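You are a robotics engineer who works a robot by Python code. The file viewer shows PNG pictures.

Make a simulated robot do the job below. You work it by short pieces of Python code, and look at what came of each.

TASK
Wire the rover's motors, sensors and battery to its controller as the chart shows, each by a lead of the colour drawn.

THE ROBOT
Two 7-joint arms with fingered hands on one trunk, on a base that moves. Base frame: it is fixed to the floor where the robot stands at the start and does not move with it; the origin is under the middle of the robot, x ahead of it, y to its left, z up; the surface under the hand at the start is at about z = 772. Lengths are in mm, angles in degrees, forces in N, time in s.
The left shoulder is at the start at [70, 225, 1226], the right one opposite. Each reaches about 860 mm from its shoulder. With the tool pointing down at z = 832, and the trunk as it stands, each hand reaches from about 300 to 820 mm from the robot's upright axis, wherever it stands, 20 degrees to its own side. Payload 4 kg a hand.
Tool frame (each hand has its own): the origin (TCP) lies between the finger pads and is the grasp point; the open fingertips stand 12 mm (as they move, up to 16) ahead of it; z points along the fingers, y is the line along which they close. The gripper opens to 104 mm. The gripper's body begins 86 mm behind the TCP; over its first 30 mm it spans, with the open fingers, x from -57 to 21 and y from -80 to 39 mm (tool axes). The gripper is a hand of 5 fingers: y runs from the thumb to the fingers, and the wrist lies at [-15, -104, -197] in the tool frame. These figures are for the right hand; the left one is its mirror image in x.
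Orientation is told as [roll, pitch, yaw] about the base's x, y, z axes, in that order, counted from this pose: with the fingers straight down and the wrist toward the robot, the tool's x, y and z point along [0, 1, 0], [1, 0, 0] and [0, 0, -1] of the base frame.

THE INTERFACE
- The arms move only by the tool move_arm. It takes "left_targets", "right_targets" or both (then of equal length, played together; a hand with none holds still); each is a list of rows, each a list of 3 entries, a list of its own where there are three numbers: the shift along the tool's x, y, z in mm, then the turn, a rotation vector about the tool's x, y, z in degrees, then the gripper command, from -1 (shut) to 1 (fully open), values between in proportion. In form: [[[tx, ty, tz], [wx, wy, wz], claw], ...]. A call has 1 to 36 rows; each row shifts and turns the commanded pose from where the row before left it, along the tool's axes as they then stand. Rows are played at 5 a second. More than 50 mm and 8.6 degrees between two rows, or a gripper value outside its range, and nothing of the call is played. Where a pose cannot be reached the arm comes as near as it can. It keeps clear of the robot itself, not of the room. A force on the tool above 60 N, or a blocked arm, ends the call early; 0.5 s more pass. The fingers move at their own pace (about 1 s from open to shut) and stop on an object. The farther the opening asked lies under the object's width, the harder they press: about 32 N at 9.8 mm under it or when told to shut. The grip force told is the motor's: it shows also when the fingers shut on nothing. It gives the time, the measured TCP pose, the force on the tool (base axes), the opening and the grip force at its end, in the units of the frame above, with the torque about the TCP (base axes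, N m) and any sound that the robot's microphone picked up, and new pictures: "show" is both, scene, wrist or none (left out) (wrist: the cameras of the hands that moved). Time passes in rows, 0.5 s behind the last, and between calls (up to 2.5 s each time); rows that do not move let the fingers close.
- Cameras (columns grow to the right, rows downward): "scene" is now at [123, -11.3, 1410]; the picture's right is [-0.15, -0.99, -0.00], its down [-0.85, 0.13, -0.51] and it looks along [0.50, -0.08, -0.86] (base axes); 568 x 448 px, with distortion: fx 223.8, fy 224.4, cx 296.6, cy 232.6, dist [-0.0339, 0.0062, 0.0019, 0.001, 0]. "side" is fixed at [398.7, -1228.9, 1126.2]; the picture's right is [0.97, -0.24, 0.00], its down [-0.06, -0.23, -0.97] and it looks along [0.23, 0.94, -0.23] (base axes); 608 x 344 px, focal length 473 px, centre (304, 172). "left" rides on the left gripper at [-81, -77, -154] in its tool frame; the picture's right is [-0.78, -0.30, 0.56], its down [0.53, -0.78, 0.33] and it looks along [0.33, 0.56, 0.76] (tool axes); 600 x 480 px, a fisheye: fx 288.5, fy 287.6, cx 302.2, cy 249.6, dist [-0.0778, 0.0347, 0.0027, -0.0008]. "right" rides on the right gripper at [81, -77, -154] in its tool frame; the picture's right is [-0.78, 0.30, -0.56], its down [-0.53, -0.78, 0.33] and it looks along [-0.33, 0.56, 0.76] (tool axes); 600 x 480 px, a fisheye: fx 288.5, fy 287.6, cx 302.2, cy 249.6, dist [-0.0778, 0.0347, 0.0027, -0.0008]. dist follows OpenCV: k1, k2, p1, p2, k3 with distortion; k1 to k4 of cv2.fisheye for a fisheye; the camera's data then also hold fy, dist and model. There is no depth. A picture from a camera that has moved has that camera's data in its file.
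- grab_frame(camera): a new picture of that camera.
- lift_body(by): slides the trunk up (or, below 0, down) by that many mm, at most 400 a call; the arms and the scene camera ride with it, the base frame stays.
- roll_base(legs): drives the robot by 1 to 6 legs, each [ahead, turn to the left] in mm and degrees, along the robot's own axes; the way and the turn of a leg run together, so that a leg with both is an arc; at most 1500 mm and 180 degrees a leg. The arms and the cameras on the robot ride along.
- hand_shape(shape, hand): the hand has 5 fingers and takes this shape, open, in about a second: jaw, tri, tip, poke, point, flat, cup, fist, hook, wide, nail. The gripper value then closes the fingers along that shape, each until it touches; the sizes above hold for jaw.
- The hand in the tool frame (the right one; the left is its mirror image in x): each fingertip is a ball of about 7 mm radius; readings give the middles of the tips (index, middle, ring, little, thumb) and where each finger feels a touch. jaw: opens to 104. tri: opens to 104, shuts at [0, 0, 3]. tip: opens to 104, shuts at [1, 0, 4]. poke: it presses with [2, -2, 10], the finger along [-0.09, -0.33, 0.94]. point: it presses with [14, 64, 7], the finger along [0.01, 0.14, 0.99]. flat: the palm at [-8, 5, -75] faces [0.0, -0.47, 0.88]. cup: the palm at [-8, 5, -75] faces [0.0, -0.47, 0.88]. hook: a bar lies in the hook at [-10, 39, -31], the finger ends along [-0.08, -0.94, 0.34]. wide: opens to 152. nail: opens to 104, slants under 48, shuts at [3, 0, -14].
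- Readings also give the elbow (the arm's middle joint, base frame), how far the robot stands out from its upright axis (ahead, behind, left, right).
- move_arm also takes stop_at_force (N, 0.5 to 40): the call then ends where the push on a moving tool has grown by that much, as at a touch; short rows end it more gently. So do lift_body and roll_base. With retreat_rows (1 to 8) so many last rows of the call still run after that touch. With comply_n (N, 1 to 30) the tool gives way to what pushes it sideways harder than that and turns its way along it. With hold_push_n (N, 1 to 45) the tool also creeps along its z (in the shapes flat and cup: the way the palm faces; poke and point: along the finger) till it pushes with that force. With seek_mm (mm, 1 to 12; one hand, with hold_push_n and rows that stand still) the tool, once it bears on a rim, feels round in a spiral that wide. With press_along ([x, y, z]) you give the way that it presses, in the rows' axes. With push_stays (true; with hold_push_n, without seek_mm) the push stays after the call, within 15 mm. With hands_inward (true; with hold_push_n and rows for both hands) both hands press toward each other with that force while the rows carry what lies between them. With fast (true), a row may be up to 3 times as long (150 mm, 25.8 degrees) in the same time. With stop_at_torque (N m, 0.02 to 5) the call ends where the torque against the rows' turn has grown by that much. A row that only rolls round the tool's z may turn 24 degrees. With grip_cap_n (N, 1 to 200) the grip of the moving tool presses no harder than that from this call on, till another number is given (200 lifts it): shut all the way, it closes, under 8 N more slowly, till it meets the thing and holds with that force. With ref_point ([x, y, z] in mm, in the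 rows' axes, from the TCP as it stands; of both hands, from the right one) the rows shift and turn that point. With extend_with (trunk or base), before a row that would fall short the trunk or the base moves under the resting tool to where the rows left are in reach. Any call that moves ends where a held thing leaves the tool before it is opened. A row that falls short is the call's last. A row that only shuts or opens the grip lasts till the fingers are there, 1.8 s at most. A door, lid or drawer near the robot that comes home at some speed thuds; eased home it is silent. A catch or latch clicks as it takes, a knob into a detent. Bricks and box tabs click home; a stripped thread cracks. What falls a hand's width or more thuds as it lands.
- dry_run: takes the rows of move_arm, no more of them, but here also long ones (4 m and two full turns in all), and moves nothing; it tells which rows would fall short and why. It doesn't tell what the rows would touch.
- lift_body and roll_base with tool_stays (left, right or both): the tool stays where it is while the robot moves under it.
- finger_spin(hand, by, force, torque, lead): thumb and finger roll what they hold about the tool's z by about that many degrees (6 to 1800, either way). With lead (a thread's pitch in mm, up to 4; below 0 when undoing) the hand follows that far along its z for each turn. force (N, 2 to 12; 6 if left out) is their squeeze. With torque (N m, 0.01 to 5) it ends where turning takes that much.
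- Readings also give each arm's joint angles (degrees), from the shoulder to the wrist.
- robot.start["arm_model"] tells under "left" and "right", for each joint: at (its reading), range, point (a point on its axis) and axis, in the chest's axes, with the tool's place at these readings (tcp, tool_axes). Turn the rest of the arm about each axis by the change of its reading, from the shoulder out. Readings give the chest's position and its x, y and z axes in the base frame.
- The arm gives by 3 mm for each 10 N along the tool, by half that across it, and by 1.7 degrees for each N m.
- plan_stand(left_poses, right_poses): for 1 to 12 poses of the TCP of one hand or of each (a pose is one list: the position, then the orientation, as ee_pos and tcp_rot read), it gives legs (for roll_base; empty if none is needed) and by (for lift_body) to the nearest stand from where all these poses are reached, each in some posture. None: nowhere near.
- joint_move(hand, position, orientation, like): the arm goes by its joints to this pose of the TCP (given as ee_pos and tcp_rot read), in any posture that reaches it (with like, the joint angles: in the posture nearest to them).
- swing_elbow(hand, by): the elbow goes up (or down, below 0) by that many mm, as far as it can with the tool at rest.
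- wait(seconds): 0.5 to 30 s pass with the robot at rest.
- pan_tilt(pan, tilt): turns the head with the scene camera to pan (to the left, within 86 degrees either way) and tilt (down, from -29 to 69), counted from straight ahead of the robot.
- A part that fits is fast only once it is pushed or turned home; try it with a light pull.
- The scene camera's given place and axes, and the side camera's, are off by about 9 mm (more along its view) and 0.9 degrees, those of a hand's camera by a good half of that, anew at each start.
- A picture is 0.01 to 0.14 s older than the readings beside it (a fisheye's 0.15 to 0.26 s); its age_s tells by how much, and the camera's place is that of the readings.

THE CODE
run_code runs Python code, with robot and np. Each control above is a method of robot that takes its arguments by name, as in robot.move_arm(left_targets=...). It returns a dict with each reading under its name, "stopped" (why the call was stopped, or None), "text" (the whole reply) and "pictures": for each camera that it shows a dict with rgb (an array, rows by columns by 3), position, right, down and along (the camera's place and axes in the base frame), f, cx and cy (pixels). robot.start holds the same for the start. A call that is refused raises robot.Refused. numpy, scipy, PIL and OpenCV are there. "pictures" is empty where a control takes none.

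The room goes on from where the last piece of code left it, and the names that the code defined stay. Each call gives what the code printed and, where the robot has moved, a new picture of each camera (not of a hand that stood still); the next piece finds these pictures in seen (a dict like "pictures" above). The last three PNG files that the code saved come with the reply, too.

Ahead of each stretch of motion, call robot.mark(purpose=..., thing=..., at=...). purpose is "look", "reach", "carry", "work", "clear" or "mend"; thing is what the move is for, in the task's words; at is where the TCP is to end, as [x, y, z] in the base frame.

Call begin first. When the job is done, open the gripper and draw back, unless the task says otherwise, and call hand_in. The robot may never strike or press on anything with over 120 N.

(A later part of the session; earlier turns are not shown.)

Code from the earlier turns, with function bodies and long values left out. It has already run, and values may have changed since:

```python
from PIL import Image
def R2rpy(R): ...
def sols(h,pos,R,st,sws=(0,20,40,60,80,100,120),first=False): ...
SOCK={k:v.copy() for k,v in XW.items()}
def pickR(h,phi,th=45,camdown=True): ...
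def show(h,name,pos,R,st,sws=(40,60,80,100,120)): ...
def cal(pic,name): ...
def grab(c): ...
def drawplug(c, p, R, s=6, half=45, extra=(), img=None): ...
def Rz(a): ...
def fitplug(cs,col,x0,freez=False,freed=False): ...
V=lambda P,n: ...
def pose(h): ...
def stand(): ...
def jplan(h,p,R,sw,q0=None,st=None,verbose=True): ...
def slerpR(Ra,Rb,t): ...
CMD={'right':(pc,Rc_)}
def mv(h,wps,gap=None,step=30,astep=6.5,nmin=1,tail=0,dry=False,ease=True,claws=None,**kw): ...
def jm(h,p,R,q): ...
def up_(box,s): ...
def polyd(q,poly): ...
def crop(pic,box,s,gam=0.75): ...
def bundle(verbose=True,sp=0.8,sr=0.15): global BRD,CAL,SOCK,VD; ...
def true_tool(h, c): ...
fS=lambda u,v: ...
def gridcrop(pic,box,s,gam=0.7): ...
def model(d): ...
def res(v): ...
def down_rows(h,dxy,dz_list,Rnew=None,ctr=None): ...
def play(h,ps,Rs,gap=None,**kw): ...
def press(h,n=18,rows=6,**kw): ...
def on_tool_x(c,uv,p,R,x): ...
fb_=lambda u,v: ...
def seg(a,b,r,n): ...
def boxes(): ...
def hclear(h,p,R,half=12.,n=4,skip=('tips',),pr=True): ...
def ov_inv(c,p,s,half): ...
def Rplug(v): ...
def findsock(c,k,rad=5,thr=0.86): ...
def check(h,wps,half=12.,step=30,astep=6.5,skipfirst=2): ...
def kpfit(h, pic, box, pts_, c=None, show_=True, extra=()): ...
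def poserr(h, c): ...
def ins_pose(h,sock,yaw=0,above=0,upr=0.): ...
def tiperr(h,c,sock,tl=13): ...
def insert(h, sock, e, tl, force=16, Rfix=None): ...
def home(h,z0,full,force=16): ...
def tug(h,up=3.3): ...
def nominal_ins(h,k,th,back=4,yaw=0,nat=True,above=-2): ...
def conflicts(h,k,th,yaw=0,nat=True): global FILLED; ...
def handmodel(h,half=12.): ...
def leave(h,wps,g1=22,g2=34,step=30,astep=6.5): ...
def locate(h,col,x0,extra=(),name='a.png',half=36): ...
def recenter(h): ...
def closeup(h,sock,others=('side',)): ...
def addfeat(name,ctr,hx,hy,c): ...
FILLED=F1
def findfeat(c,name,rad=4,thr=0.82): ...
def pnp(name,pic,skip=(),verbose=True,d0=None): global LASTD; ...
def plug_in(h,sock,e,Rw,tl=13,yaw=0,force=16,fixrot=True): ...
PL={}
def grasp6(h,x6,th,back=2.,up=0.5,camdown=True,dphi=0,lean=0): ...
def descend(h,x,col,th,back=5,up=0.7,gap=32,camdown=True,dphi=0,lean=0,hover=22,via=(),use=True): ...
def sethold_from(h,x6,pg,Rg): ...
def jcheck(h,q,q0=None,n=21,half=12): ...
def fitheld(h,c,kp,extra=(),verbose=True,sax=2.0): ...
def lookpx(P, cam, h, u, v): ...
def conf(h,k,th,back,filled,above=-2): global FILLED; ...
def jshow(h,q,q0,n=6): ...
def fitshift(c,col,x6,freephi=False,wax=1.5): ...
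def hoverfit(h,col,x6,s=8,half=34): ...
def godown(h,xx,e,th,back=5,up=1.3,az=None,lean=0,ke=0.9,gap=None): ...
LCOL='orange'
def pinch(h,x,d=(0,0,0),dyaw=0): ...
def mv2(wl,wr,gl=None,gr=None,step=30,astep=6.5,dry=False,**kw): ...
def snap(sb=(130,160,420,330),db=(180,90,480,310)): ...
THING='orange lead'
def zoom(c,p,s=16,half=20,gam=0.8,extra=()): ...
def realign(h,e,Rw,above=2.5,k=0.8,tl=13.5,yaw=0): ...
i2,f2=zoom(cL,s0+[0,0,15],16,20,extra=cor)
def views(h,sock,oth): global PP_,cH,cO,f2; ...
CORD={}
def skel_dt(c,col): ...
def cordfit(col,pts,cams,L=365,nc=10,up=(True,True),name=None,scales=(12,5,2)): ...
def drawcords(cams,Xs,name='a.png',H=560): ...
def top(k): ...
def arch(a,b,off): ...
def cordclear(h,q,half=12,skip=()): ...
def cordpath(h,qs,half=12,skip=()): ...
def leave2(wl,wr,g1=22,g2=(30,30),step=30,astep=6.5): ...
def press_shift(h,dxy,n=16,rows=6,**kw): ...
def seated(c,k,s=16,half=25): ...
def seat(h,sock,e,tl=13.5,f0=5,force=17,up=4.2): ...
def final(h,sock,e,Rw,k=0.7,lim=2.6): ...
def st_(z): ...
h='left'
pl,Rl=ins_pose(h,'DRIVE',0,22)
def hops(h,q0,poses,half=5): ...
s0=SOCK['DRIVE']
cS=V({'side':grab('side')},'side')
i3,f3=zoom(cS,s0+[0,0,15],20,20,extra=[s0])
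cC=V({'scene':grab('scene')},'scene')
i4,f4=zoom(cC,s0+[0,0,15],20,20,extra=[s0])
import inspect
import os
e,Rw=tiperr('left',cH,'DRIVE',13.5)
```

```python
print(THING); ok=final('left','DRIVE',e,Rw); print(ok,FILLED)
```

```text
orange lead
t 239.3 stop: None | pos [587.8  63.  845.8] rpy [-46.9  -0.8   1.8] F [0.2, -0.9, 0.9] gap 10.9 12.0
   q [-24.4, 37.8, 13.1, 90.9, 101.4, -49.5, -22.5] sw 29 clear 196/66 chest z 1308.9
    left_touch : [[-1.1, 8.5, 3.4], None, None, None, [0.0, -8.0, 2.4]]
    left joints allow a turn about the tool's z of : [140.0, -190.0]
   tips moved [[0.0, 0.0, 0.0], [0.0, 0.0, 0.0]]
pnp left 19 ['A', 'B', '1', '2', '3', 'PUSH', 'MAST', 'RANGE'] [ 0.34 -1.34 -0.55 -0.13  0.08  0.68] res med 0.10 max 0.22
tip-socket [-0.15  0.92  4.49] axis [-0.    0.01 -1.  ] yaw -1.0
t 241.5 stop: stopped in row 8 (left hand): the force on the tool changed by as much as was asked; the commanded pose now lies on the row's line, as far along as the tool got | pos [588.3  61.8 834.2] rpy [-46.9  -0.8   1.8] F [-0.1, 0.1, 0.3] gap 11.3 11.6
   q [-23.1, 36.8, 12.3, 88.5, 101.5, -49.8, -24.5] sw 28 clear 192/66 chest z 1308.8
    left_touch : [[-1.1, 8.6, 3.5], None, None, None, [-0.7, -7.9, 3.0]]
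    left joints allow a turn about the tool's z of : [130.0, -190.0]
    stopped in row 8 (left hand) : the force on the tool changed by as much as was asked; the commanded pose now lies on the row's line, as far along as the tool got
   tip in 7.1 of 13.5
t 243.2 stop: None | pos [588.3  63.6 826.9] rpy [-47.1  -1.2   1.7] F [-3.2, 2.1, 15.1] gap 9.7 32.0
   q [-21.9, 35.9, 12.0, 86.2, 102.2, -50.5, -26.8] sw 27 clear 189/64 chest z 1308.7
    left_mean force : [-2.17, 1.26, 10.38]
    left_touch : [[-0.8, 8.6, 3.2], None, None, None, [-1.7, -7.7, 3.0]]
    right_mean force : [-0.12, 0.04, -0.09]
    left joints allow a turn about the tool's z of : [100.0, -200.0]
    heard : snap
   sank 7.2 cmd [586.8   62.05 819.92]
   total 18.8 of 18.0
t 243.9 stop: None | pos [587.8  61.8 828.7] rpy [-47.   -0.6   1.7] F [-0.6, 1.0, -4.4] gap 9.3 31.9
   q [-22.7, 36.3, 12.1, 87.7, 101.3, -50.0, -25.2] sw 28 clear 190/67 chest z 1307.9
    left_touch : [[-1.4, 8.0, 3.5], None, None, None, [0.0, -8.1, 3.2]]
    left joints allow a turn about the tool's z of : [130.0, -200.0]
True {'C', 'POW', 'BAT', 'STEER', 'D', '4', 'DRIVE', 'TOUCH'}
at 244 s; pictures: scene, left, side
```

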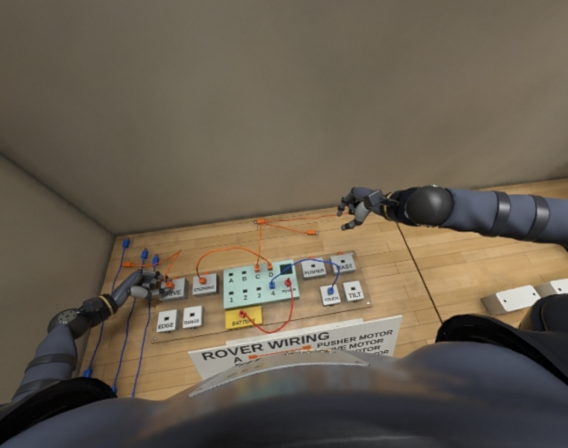

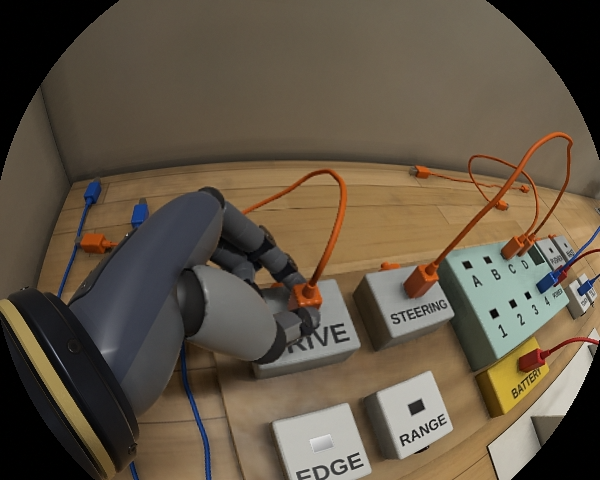

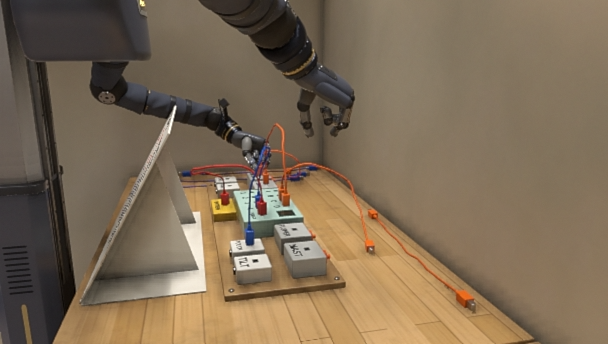

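```python
PL_=grab('left'); PR_=grab('right'); PS_=grab('scene')
cL=pnp('left',PL_); cR=pnp('right',PR_); cS=pnp('scene',PS_)
ims=[zoom(c,np.array([708,240,768.]),s,hf)[0] for c,s,hf in[(cL,6,60),(cR,12,30),(cS,12,30)]]
Image.fromarray(np.hstack(ims)).save('a.png')
```

```text
pnp left 18 ['A', 'B', '1', '2', '3', 'PUSH', 'MAST', 'RANGE'] [-0.27 -0.31  0.21 -0.01  0.    0.16] res med 0.09 max 0.24
pnp right 30 ['A', 'B', '1', '2', '3', 'PUSH', 'MAST', 'RANGE', 'TILT'] [-0.06  0.77  0.38 -0.01  0.04  0.08] res med 0.06 max 0.31
pnp scene 10 ['A', 'B', '1', '2', '3', 'PUSH', 'MAST', 'EDGE', 'RANGE', 'TILT'] [ 0.49 -0.28 -0.48 -0.03 -0.03  0.01] res med 0.02 max 0.10
at 244 s; pictures: none, as the robot has not moved
```

```python
ims=[zoom(c,np.array([708,240,768.]),s,hf)[0] for c,s,hf in[(cL,6,60),(cR,12,30),(cS,12,30)]]
Image.fromarray(np.hstack(ims)).save('b.png'); print([i.shape for i in ims])
```

```text
[(720, 720, 3), (720, 720, 3), (720, 720, 3)]
at 244 s; pictures: none, as the robot has not moved
```

```python
Image.fromarray(ims[0]).save('a.png'); Image.fromarray(np.hstack(ims[1:])).save('b.png')
```

```text
at 244 s; pictures: a.png, b.png
```

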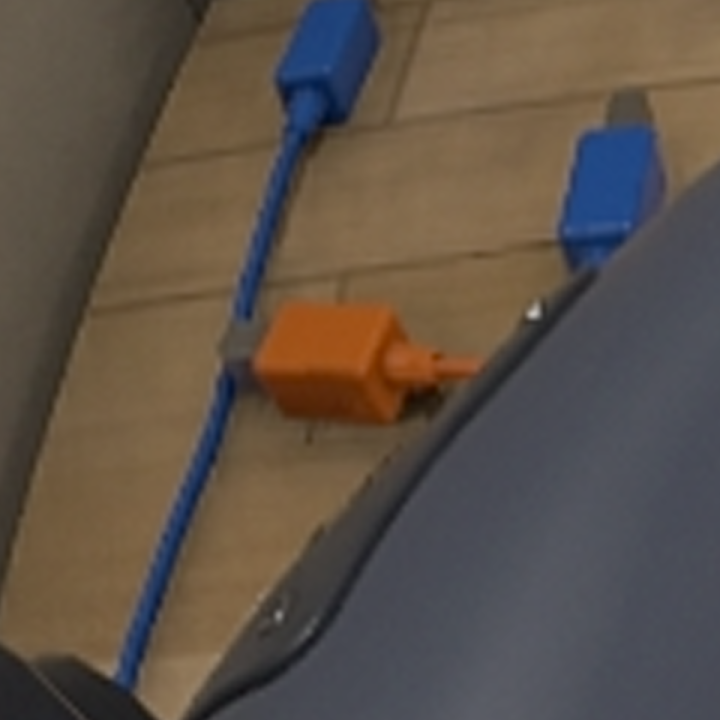

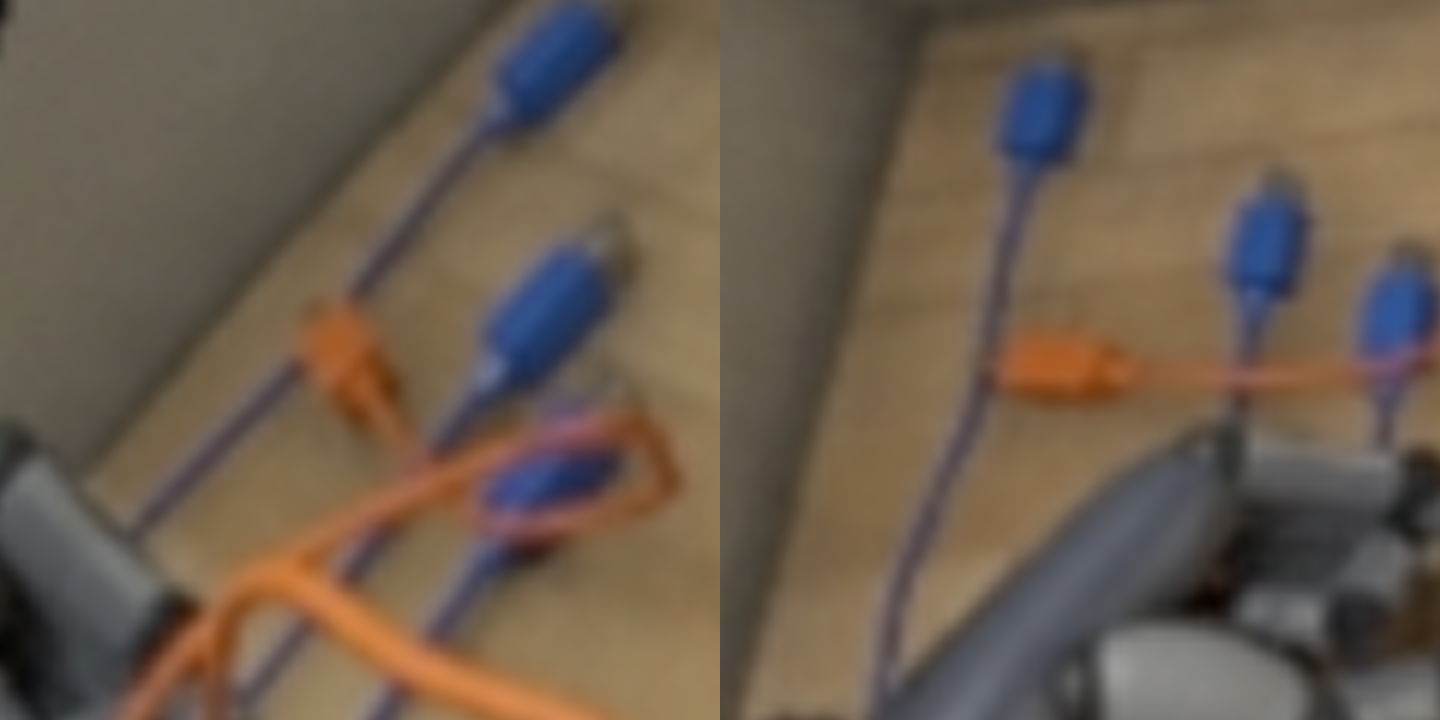

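```python
import types
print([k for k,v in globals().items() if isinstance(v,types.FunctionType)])
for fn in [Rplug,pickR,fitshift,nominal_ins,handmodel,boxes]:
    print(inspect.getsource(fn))
x,d,e=fitplug([cL,cR,cS],'orange',[703,245,769,88],freez=True); print(x,e)
Image.fromarray(np.hstack(drawplug(cL,x[:3],Rz(x[3]),14,26))).save('a.png')
```

```text
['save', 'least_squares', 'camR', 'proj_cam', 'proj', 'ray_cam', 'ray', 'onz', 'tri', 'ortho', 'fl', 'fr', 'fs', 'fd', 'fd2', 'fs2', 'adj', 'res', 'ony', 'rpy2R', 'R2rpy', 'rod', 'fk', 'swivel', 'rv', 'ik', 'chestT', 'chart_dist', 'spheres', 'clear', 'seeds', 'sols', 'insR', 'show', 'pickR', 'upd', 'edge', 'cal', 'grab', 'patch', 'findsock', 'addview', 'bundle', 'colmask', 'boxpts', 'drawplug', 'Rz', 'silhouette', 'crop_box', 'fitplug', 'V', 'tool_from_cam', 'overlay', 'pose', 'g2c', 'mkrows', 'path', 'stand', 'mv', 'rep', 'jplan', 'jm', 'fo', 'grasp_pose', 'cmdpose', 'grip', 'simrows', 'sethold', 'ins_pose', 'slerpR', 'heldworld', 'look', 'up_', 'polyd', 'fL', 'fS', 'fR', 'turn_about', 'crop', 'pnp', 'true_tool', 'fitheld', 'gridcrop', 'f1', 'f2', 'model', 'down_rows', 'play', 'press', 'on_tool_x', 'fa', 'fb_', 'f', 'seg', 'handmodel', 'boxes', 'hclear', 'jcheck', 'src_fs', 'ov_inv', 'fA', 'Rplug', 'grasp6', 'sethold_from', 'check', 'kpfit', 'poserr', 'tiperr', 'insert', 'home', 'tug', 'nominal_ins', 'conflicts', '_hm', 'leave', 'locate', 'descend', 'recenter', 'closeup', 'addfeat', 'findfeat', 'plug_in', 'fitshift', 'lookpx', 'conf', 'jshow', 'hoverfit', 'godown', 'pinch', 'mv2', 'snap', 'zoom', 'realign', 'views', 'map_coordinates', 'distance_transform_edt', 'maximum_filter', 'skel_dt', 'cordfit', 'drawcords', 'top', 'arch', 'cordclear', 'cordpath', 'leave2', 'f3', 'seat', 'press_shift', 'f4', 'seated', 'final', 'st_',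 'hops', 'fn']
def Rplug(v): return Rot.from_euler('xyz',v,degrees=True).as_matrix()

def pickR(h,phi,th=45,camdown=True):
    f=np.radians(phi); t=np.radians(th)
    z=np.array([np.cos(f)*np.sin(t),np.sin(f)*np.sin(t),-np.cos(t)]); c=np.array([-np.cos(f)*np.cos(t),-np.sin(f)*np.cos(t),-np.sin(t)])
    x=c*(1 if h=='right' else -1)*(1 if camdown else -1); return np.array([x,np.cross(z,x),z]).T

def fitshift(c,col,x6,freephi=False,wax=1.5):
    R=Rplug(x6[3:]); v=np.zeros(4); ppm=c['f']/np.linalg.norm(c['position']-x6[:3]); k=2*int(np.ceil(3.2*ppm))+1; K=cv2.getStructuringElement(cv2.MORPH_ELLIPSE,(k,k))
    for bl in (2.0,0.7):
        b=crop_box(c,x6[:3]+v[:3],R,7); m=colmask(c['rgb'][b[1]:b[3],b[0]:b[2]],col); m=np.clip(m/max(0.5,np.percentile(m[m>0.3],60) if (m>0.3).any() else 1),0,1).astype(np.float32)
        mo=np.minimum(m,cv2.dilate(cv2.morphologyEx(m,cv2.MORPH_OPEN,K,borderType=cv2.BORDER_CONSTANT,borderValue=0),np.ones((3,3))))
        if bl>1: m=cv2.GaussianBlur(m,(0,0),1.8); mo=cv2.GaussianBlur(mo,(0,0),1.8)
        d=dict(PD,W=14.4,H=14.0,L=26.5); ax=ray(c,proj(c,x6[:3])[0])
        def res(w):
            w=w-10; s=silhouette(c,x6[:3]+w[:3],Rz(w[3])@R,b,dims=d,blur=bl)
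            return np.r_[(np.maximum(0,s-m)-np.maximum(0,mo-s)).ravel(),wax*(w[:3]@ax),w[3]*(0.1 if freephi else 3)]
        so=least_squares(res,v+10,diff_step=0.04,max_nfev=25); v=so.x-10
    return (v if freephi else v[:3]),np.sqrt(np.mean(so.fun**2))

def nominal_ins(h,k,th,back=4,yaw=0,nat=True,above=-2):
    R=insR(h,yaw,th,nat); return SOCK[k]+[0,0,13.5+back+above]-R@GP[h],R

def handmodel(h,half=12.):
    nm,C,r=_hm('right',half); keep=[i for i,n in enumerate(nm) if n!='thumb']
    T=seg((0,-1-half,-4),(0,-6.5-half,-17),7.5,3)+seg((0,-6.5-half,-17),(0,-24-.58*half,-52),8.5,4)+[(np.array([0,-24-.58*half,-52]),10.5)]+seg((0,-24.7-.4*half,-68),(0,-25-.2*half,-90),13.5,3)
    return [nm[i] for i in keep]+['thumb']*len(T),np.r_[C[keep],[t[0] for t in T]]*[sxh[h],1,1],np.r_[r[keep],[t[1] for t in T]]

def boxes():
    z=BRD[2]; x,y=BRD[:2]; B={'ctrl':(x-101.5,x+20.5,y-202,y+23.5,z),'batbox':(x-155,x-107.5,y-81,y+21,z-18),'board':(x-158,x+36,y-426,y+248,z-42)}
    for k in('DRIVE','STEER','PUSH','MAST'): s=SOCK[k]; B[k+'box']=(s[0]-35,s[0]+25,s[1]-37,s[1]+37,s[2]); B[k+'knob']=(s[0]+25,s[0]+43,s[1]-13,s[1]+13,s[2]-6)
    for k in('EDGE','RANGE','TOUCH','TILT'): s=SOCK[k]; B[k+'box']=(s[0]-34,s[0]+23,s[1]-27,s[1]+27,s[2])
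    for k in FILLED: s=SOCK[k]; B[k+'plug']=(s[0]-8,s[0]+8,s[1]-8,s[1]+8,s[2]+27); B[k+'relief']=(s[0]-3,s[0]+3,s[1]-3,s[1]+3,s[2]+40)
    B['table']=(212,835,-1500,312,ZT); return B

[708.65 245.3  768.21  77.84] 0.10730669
at 244 s; pictures: a.png
```

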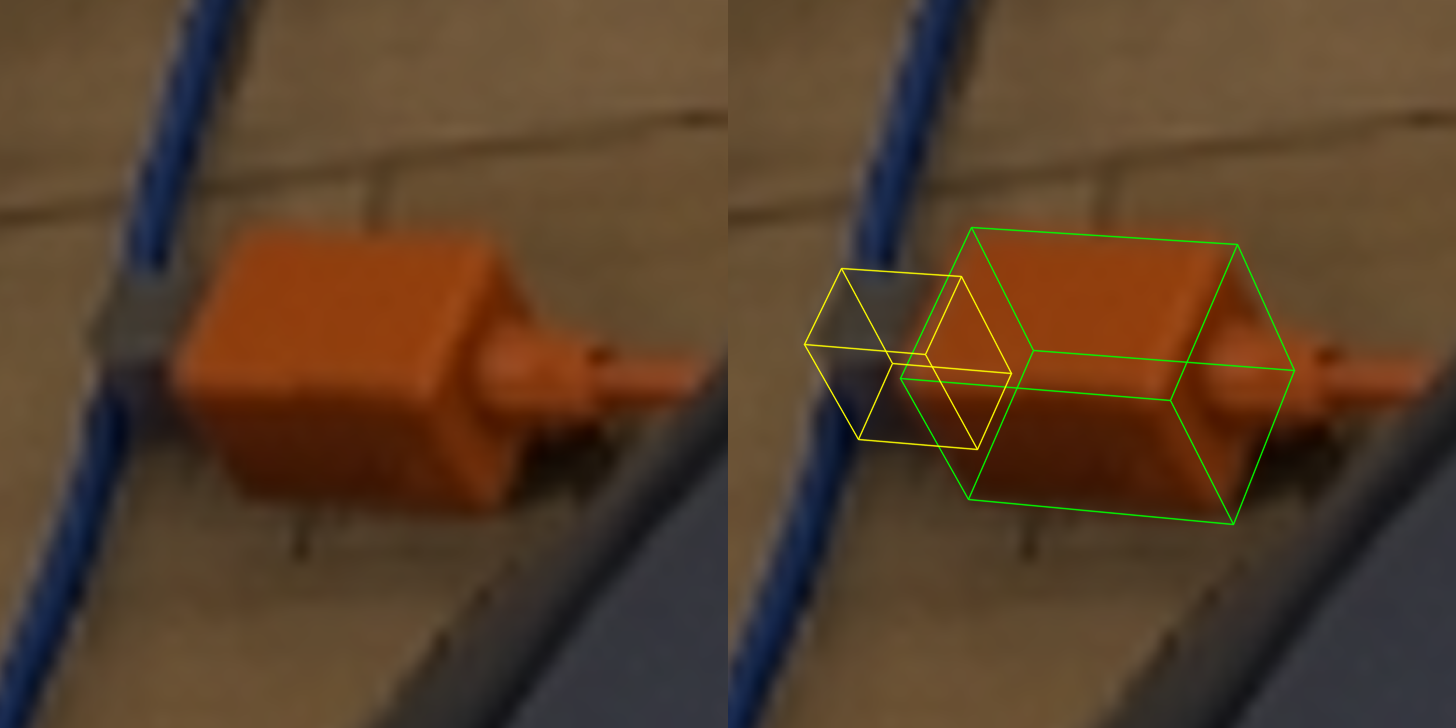

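```python
PL['L3f']=np.array([708.6,245.3,768.6,79.])
PD_=grab('side'); cD=V({'side':PD_},'side')
print(CORD.keys())
X=cordfit('orange',[(586,59,846),(592,55,880),(630,50,890),(680,90,830),(698,160,785),(704,221,769)],[cL,cR,cS],up=(True,False),name='L3')
x6=np.array([708.6,245.3,768.6,0,0,79.])
for th in(36,40,44):
  for dphi in(-15,0,15):
    for lean in(0,-8):
        p,R=grasp6('left',x6,th,3.5,1.2,True,dphi,lean); print(th,dphi,lean,end=' '); hclear('left',p,R,15)
p,R=grasp6('left',x6,42,3.5,1.2,True,0,0); show('left','pick',p,R,stand(),(20,40,60,80,100))
```

```text
dict_keys(['C', '4', 'POW', 'D'])
len 376 [[586, 59, 846], [598, 49, 870], [628, 32, 880], [663, 24, 870], [685, 31, 848], [699, 46, 821], [700, 74, 800], [691, 118, 792], [682, 170, 794], [688, 212, 787]]
36 -15 0 thumb/table 7, index/table 10, middle/table 31, cam/DRIVEbox 40
36 -15 -8 index/table 7, thumb/table 9, middle/table 27, ring/table 43
36 0 0 thumb/table 7, index/table 10, cam/DRIVErelief 15, cam/DRIVEplug 16
36 0 -8 index/table 7, thumb/table 9, cam/DRIVErelief 21, cam/DRIVEplug 25
36 15 0 thumb/table 7, index/table 10, cam/DRIVEplug 28, cam/DRIVErelief 29
36 15 -8 index/table 7, thumb/table 9, middle/table 27, ring/table 43
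40 -15 0 thumb/table 7, index/table 9, cam/DRIVEbox 29, middle/table 30
40 -15 -8 index/table 6, thumb/table 9, middle/table 26, cam/DRIVEbox 33
40 0 0 cam/DRIVEplug 5, thumb/table 7, index/table 9, cam/DRIVErelief 10
40 0 -8 index/table 6, thumb/table 9, cam/DRIVEplug 12, cam/DRIVErelief 12
40 15 0 thumb/table 7, index/table 9, cam/DRIVEplug 25, cam/DRIVEknob 26
40 15 -8 index/table 6, thumb/table 9, middle/table 26, cam/DRIVEplug 38
44 -15 0 thumb/table 7, index/table 9, cam/DRIVEbox 16, bracket/DRIVEbox 25
44 -15 -8 index/table 6, thumb/table 9, cam/DRIVEbox 22, middle/table 25
44 0 0 cam/DRIVEplug 1, cam/DRIVEbox 5, cam/DRIVErelief 6, thumb/table 7
44 0 -8 cam/DRIVEplug 1, index/table 6, cam/DRIVErelief 8, thumb/table 9
44 15 0 thumb/table 7, index/table 9, cam/DRIVEknob 14, cam/DRIVEbox 18
44 15 -8 index/table 6, thumb/table 9, middle/table 25, cam/DRIVEknob 28
l pick 20:130/92 40:164/92 60:188/75 80:204/53 100:213/51 [  8.  51. -39.  77. -15. -38.  37.]
at 244 s; pictures: none, as the robot has not moved
```

```python
X=cordfit('orange',[(586,59,846),(598,49,870),(628,32,880),(663,24,870),(690,40,840),(700,80,800),(700,150,780),(704,221,769)],[cL,cR,cS,cD],up=(True,False),name='L3')
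drawcords([cL,cR,cS,cD],[CORD['L3'],CORD['D'],CORD['C']])
```

```text
len 369 [[586, 59, 846], [601, 46, 872], [633, 31, 880], [666, 24, 869], [686, 29, 849], [697, 40, 828], [695, 65, 812], [684, 108, 803], [681, 160, 796], [688, 207, 787]]
at 244 s; pictures: a.png
```

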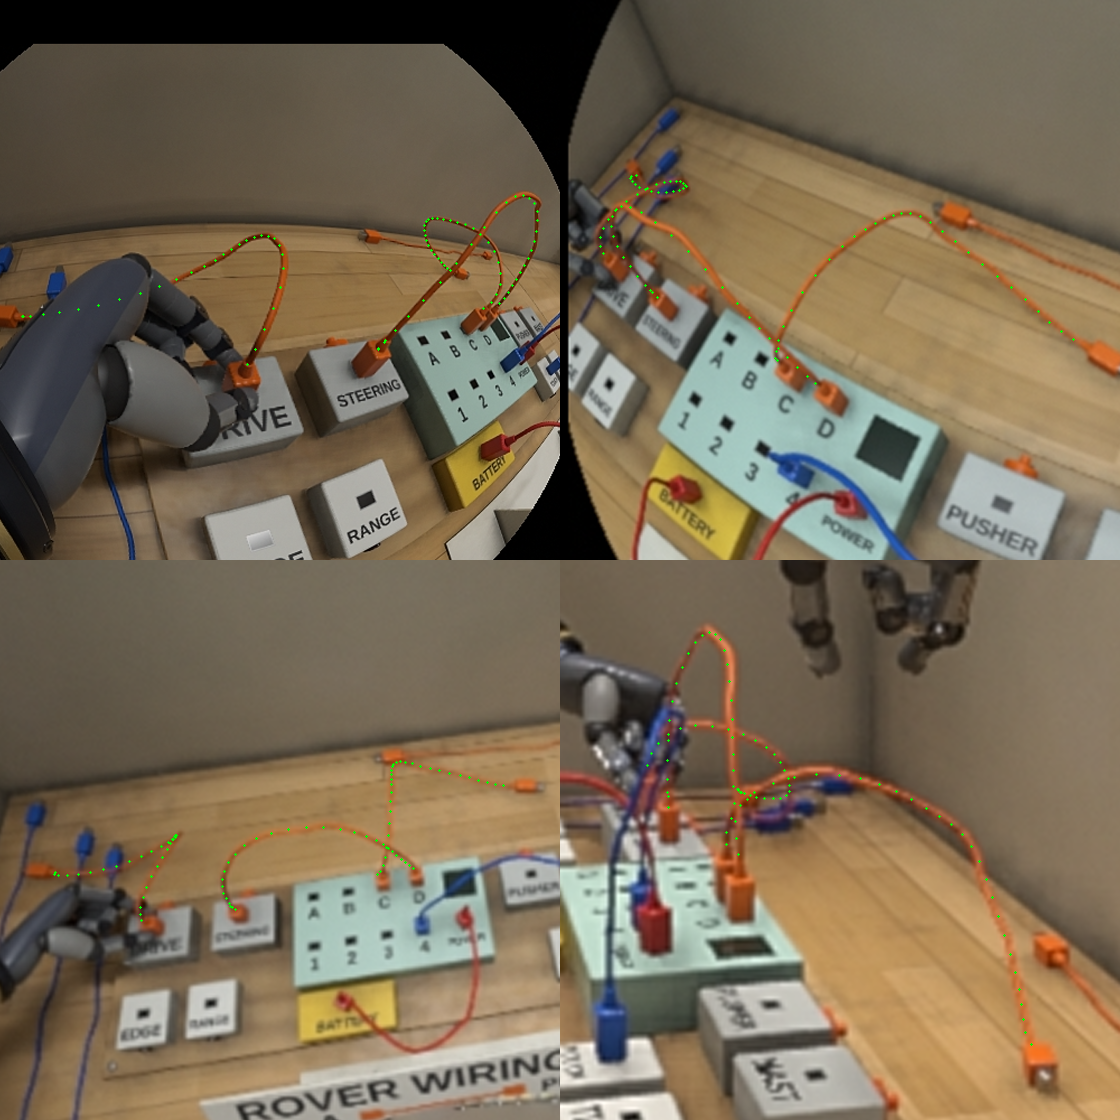

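```python
for k in('B','A'):
  for th in(36,40,44,48,52):
    p,R=nominal_ins('left',k,th,3.5); print(k,th,p.round(),R2rpy(R).round(),end=' '); hclear('left',p,R,9)
for th in(40,42,44):
  for dphi in(-12,-8,8,12):
    for lean in(0,-5):
        p,R=grasp6('left',x6,th,3.5,1.2,True,dphi,lean); print(th,dphi,lean,end=' '); hclear('left',p,R,15)
p,R=nominal_ins('left','B',42,3.5); show('left','B',p,R,stand(),(20,40,60,80,100))
for sw,q,c,w in sols('left',p,R,stand(),(40,60,80)): print(sw,q.round()); cordpath('left',[q],9)
```

```text
B 36 [ 596. -166.  830.] [-36.   0.   0.] thumb/ctrl 13, index/ctrl 17, little/ctrl 20, ring/ctrl 21
B 40 [ 596. -166.  830.] [-40.   0.   0.] thumb/ctrl 13, little/ctrl 16, index/ctrl 17, ring/ctrl 18
B 44 [ 596. -166.  830.] [-44.   0.   0.] little/ctrl 12, thumb/ctrl 13, ring/ctrl 15, index/ctrl 16
B 48 [ 596. -166.  830.] [-48.   0.   0.] little/ctrl 7, ring/ctrl 12, palm/STEERrelief 12, thumb/ctrl 12
B 52 [ 596. -165.  830.] [-52.   0.   0.] little/ctrl 3, palm/STEERrelief 5, ring/ctrl 8, palm/STEERplug 11
A 36 [ 596. -124.  830.] [-36.   0.   0.] little/STEERplug 11, little/STEERrelief 11, thumb/ctrl 13, index/ctrl 17
A 40 [ 596. -124.  830.] [-40.   0.   0.] little/STEERrelief 6, little/STEERplug 9, thumb/ctrl 13, palm/STEERrelief 16
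A 44 [ 596. -124.  830.] [-44.   0.   0.] little/STEERrelief 4, little/STEERplug 8, palm/STEERrelief 11, thumb/ctrl 13
A 48 [ 596. -124.  830.] [-48.   0.   0.] little/STEERrelief 2, little/STEERplug 3, palm/STEERrelief 8, little/STEERbox 11
A 52 [ 596. -123.  830.] [-52.   0.   0.] little/STEERplug -2, little/STEERrelief 1, palm/STEERrelief 6, little/STEERbox 7
40 -12 0 thumb/table 7, index/table 9, cam/DRIVEbox 24, middle/table 30
40 -12 -5 index/table 7, thumb/table 8, cam/DRIVEbox 27, middle/table 28
40 -8 0 thumb/table 7, index/table 9, cam/DRIVEbox 19, cam/DRIVEplug 25
40 -8 -5 index/table 7, thumb/table 8, cam/DRIVEplug 23, cam/DRIVEbox 24
40 8 0 cam/DRIVEplug 6, thumb/table 7, index/table 9, cam/DRIVErelief 12
40 8 -5 index/table 7, thumb/table 8, cam/DRIVEplug 14, cam/DRIVErelief 17
40 12 0 thumb/table 7, index/table 9, cam/DRIVEplug 15, cam/DRIVErelief 20
40 12 -5 index/table 7, thumb/table 8, cam/DRIVEplug 24, cam/DRIVErelief 27
42 -12 0 thumb/table 7, index/table 9, cam/DRIVEbox 18, bracket/DRIVEbox 27
42 -12 -5 index/table 7, thumb/table 8, cam/DRIVEbox 21, middle/table 27
42 -8 0 thumb/table 7, index/table 9, cam/DRIVEbox 13, bracket/DRIVEbox 23
42 -8 -5 index/table 7, thumb/table 8, cam/DRIVEbox 18, cam/DRIVEplug 20
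42 8 0 cam/DRIVEplug 4, thumb/table 7, index/table 9, cam/DRIVErelief 11
42 8 -5 index/table 7, thumb/table 8, cam/DRIVEplug 10, cam/DRIVErelief 15
42 12 0 thumb/table 7, index/table 9, cam/DRIVEplug 15, cam/DRIVEbox 18
42 12 -5 index/table 7, thumb/table 8, cam/DRIVEplug 21, cam/DRIVErelief 26
44 -12 0 thumb/table 7, index/table 9, cam/DRIVEbox 13, bracket/DRIVEbox 20
44 -12 -5 index/table 7, thumb/table 8, cam/DRIVEbox 16, bracket/DRIVEbox 26
44 -8 0 cam/DRIVEbox 6, thumb/table 7, index/table 9, bracket/DRIVEbox 16
44 -8 -5 index/table 7, thumb/table 8, cam/DRIVEbox 12, cam/DRIVEplug 19
44 8 0 cam/DRIVEplug 3, thumb/table 7, cam/DRIVEbox 8, index/table 9
44 8 -5 index/table 7, thumb/table 8, cam/DRIVEplug 8, cam/DRIVErelief 14
44 12 0 thumb/table 7, index/table 9, cam/DRIVEbox 14, cam/DRIVEknob 15
44 12 -5 index/table 7, thumb/table 8, cam/DRIVEplug 20, cam/DRIVEknob 22
l B 20:53/203 40:80/147 60:95/92 80:104/62 100:107/61 [ -4.  46. -42. 108.  25. -20.  64.]
40 [-14.  33. -22. 108.  44. -30.  31.]
  cords: D 3(palm@0), C 40(tips@0), L3 89(flange@0), POW 91(flange@0)
60 [ -4.  46. -42. 108.  25. -20.  64.]
  cords: D 3(palm@0), C 40(tips@0), L3 89(flange@0), POW 91(flange@0)
80 [ 17.  55. -70. 108. -13. -18. 116.]
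  cords: D 3(palm@0), C 40(tips@0), L3 88(flange@0), POW 91(flange@0)
at 244 s; pictures: none, as the robot has not moved
```

```python
th,back,up=42,5,1.2
xg=x6.copy(); xg[5]=68
pg,Rg=grasp6('left',xg,th,back,up,True,0,0); print(pg,R2rpy(Rg)); hclear('left',pg,Rg,15)
ph=pg+[0,0,23]; R0=CMD['left'][1]
wps=[(np.array([590,82,852.]),slerpR(R0,Rg,0.05)),(np.array([650,165,872.]),slerpR(R0,Rg,0.5)),(np.array([700,230,822.]),slerpR(R0,Rg,0.93)),(ph,Rg)]
o=check('left',wps,15); cordpath('left',[a[0] for a in o],15)
```

```text
[705.96 238.76 772.53] [ 42.   0. -22.]
thumb/table 7, index/table 9, cam/DRIVEbox 15, bracket/DRIVEbox 25
n 16 ok True end [ -6.  37.  -3.  82.   6. -27. -16.] sw 30 clear min [165.  50.] end [165.  90.] maxstep 9.0 min|j6| 27.0
every row is in reach
hand min (('thumb', 'table'), np.float64(29.70001089044058)) row 15 of 16
other arm 430
  cords: L3 7(tips@0), D 103(tips@0), POW 240(tips@0), C 271(tips@0)
at 244 s; pictures: scene, side
```

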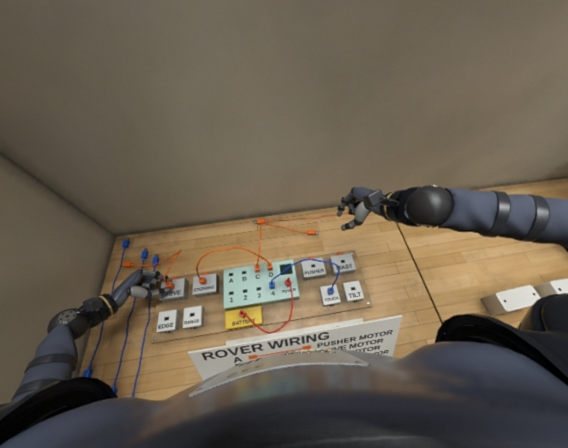

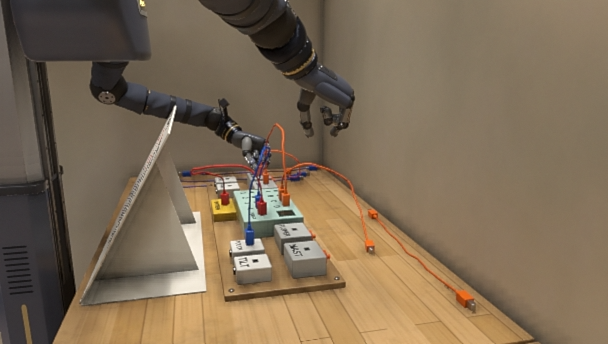

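```python
robot.mark(purpose='reach',thing=THING,at=ph.tolist())
r=leave('left',wps,22,30)
xx,e,c=hoverfit('left','orange',x6); print(xx)
```

```text
t 249.2 stop: None | pos [704.5 239.  796.4] rpy [ 42.2   0.1 -21.6] F [-0.1, 0.1, 0.7] gap 29.2 0.0
   q [-6.4, 36.6, -2.1, 82.5, 5.2, -27.9, -16.6] sw 29 clear 164/91 chest z 1307.5
    left joints allow a turn about the tool's z of : [200.0, -50.0]
seen shift [-1.    0.07 -0.71  0.72] fit 0.09 servo err [-1.47  0.26  0.91]
[707.6  245.37 767.89   0.     0.    79.72]
at 249 s; pictures: scene, left, side, a.png
```

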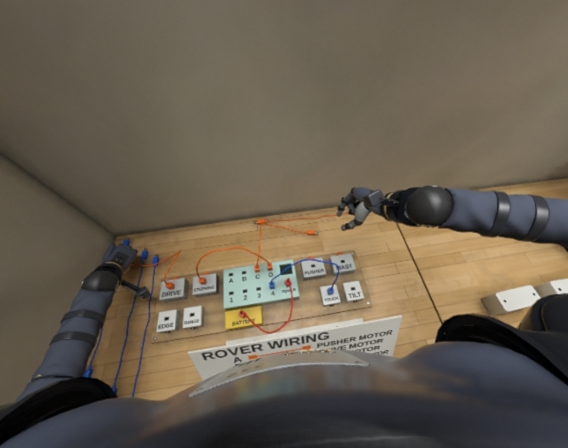

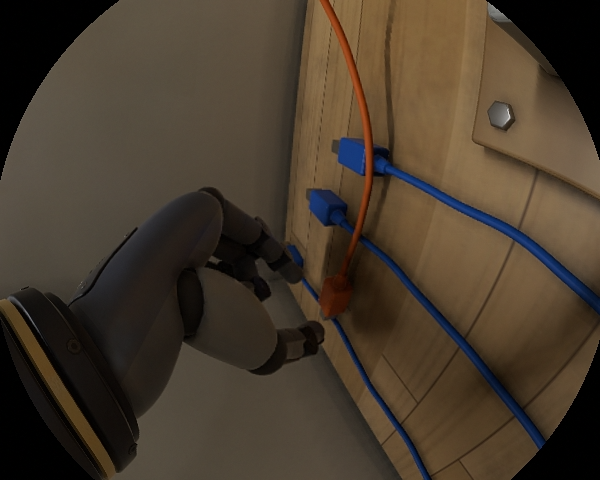

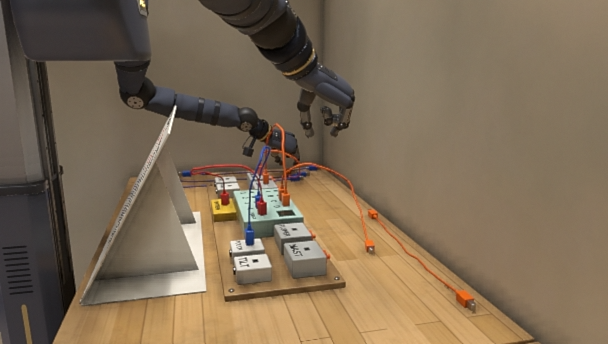

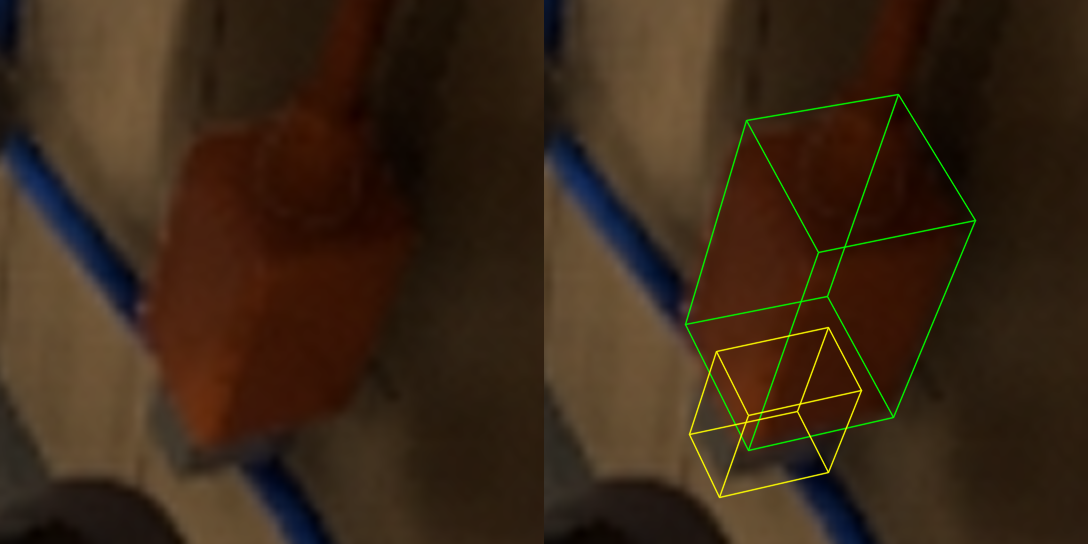

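```python
def godown2(h,xx,e,th,back=5,up=1.3,dphi=0,lean=0,ke=0.6,gap=None):
    x=xx.copy()
    pg,Rg=grasp6(h,x,th,back,up,True,dphi,lean); robot.mark(purpose='reach',thing=THING,at=(pg-e*ke).tolist())
    r=mv(h,[(pg-e*ke,Rg)],step=5,stop_at_force=4,gap=gap,grip_cap_n=12)
    pic=grab(h); c=cal(pic,h); v,ft=fitshift(c,LCOL,x); x[:3]+=v; p,R=pose(h); sethold_from(h,x,p,R)
    pg,_=grasp6(h,x,th,back,up,True,dphi,lean); print('now: shift',v,'fit %.2f'%ft,'still to go',pg-p)
    Image.fromarray(np.hstack(drawplug(c,x[:3],Rplug(x[3:]),6,45))).save('a.png'); return x,pg-p,r
xx[2]=768.4
x,d,r=godown2('left',xx,e,42,4.5,1.3,dphi=-10.5)
```

```text
t 250.8 stop: None | pos [708.6 239.  772.4] rpy [ 42.    0.1 -20.5] F [-0.4, 0.6, 0.1] gap 29.2 0.0
   q [-4.0, 33.5, -2.3, 76.8, 2.4, -25.0, -16.6] sw 26 clear 151/91 chest z 1307.5
    left joints allow a turn about the tool's z of : [190.0, -40.0]
now: shift [ 0.66 -1.68 -0.48] fit 0.17 still to go [-1.85 -1.7  -0.46]
at 251 s; pictures: scene, left, side, a.png
```

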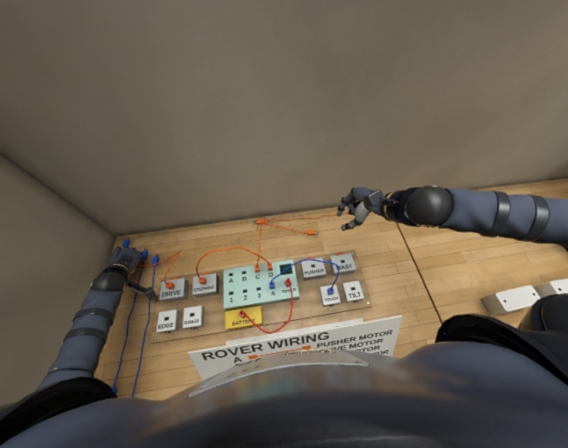

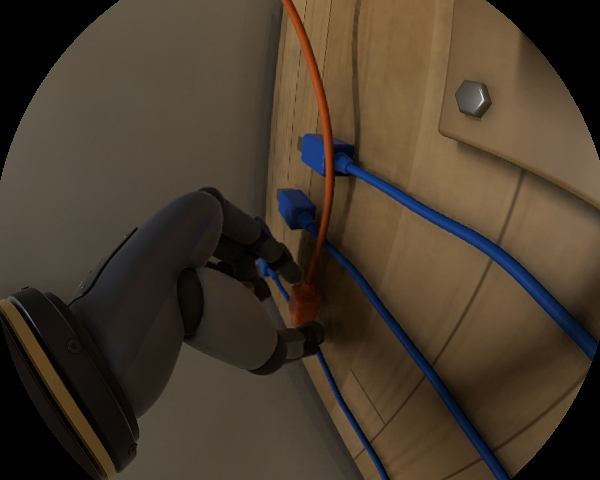

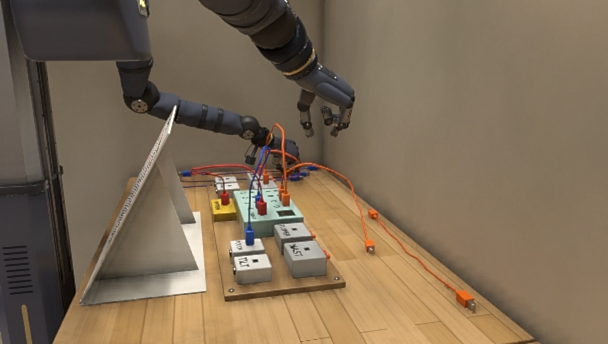

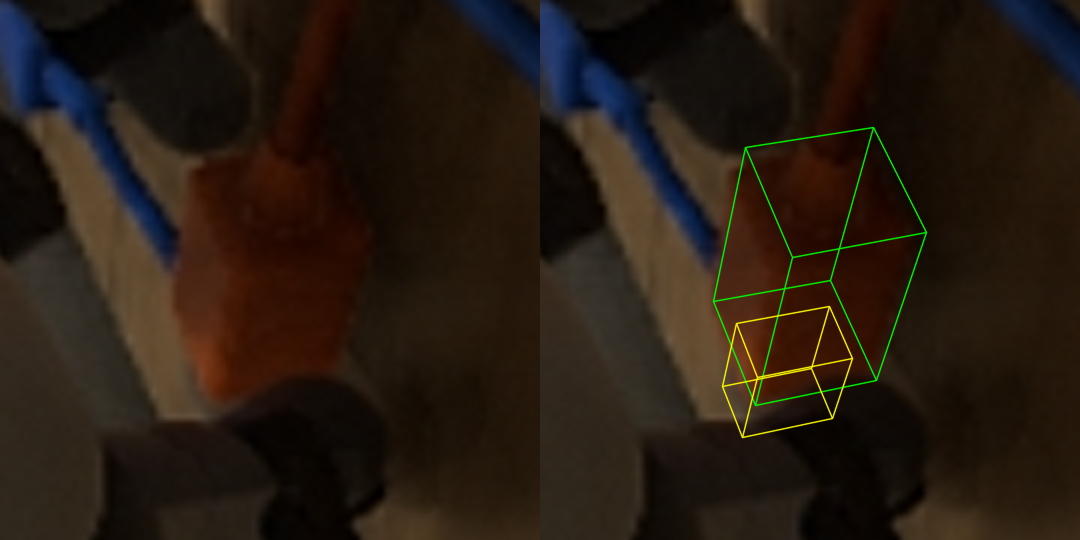

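```python
x=xx.copy()
r=pinch('left',x,(-1.6,0,0))
pic=grab('left'); Image.fromarray(crop(pic,(280,268,330,318),16,0.5)).save('a.png')
```

```text
t 252.5 stop: None | pos [705.8 239.4 771.5] rpy [ 42.    0.2 -20.5] F [-0.2, 0.2, 0.1] gap 12.9 12.0
   q [-4.4, 33.6, -2.2, 77.0, 2.4, -24.9, -16.5] sw 27 clear 152/91 chest z 1307.5
    left_touch : [[-0.6, 7.0, 3.7], None, None, None, [0.9, -10.1, 2.6]]
    left joints allow a turn about the tool's z of : [190.0, -40.0]
   tips [-1.1, 9.1, 4.1] [0.5, -15.1, 2.7]
[ 2.48 -3.    6.46] [ 0.74 -0.09  0.67]
at 252 s; pictures: scene, left, side, a.png
```

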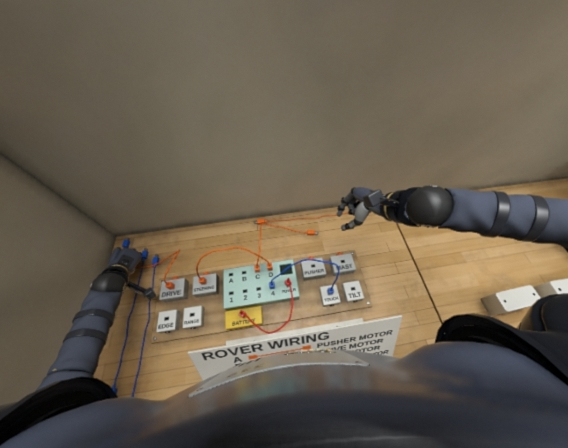

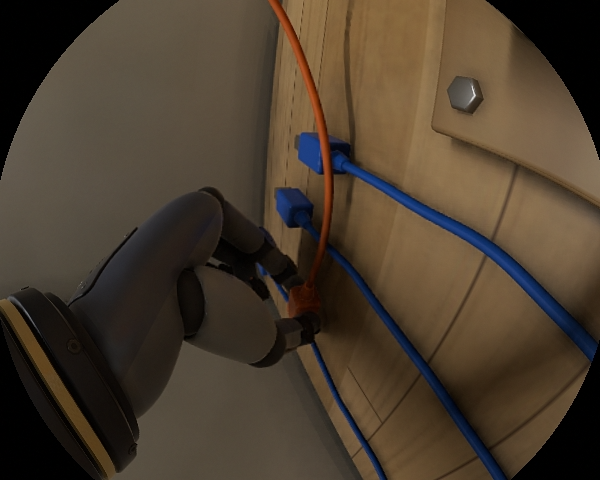

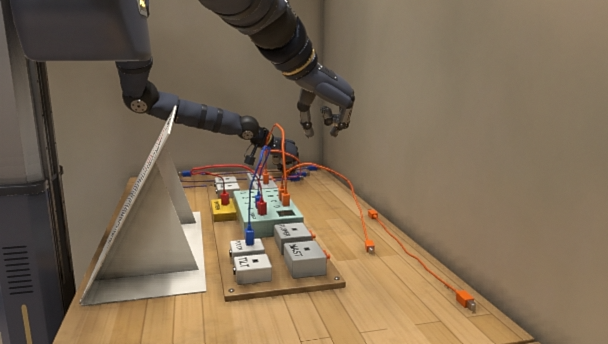

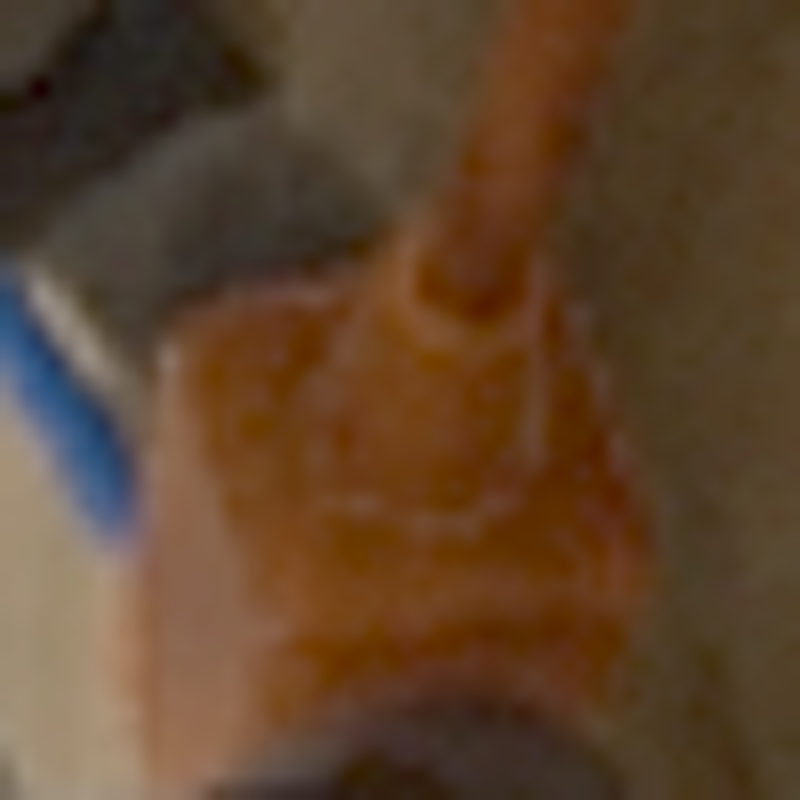

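```python
pi_,Ri=ins_pose('left','B',0,23); print(pi_,R2rpy(Ri)); R0=CMD['left'][1]; p0=CMD['left'][0]
wps=[(p0+[-2,-4,40],R0),(np.array([620,175,885.]),slerpR(R0,Ri,0.3)),(np.array([535,70,900.]),slerpR(R0,Ri,0.6)),(np.array([520,-60,895.]),slerpR(R0,Ri,0.85)),(np.array([548,-150,875.]),Ri),(pi_,Ri)]
o=check('left',wps,8); cordpath('left',[a[0] for a in o],8,skip=('L3',))
for a in o[::3]: print(a[0].round(),round(a[2]),np.round(a[3]))
hclear('left',pi_-[0,0,25],Ri,8)
```

```text
[ 598.83 -165.21  855.75] [-47.94  -5.17  -0.08]
n 22 ok True end [-20.  22.  -8. 109.  62. -35.   5.] sw 24 clear min [43. 66.] end [ 69. 200.] maxstep 9.0 min|j6| 27.0
every row is in reach
hand min (('palm', 'STEERrelief'), np.float64(32.44941826924538)) row 21 of 22
other arm 347
  cords: D -5(palm@21), C 34(tips@21), POW 64(thumb@18), 4 86(tips@19)
[ -6.  35.  -2.  81.   4. -27. -16.] 28 [158.  92.]
[-15.  46.   3.  99.  23. -38. -12.] 36 [197.  85.]
[-32.  50.  15. 112.  41. -40.  -6.] 41 [178.  66.]
[-46.  46.  23. 121.  55. -38.  -5.] 43 [135.  76.]
[-47.  42.  18. 125.  63. -36.  -2.] 41 [99. 97.]
[-42.  35.   8. 126.  64. -35.   2.] 36 [ 61. 129.]
[-33.  26.  -3. 120.  62. -34.   5.] 28 [ 46. 176.]
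[-20.  22.  -8. 109.  62. -35.   5.] 24 [ 69. 200.]
little/ctrl 9, palm/STEERrelief 12, thumb/ctrl 12, ring/ctrl 15
at 252 s; pictures: scene, side
```

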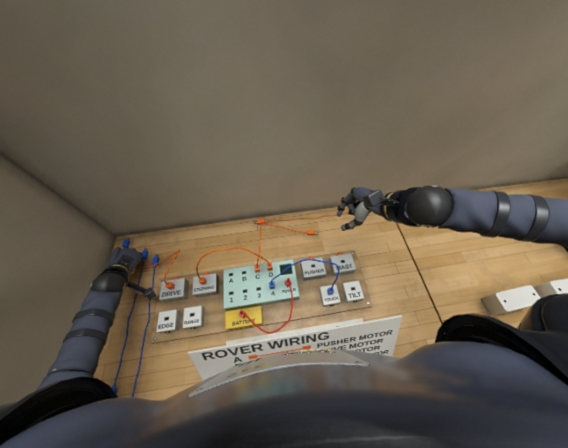

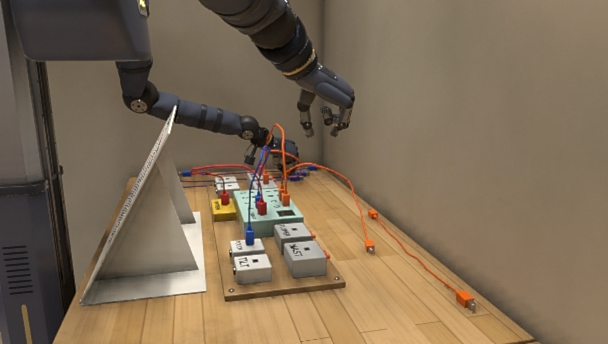

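```python
wps[3]=(np.array([528,-60,895.]),wps[3][1]); wps[4]=(np.array([556,-148,875.]),Ri)
robot.mark(purpose='carry',thing=THING,at=pi_.tolist())
r=mv('left',wps,step=28)
views('left','B','right')
```

```text
t 257.6 stop: None | pos [ 602.1 -166.6  853.1] rpy [-48.1  -5.2   0.3] F [0.0, 0.1, 0.5] gap 13.0 12.3
   q [-20.0, 20.9, -8.2, 108.2, 62.0, -35.0, 3.4] sw 23 clear 66/204 chest z 1309.3
    left_touch : [[-1.2, 6.1, 3.4], None, None, None, [-0.2, -10.3, 3.1]]
    left joints allow a turn about the tool's z of : [180.0, -60.0]
pnp left 18 ['1', '2', '3', 'PUSH', 'MAST'] [ 0.43 -1.46  0.49 -0.14  0.16  0.11] res med 0.08 max 0.62
pnp right 27 ['1', '2', '3', 'PUSH', 'MAST', 'RANGE', 'TILT'] [0.26 0.76 0.47 0.01 0.06 0.1 ] res med 0.06 max 0.36
[-0.9, 11.2, 4.5] [-0.8, -14.5, 2.3]
at 258 s; pictures: scene, left, side, a.png
```

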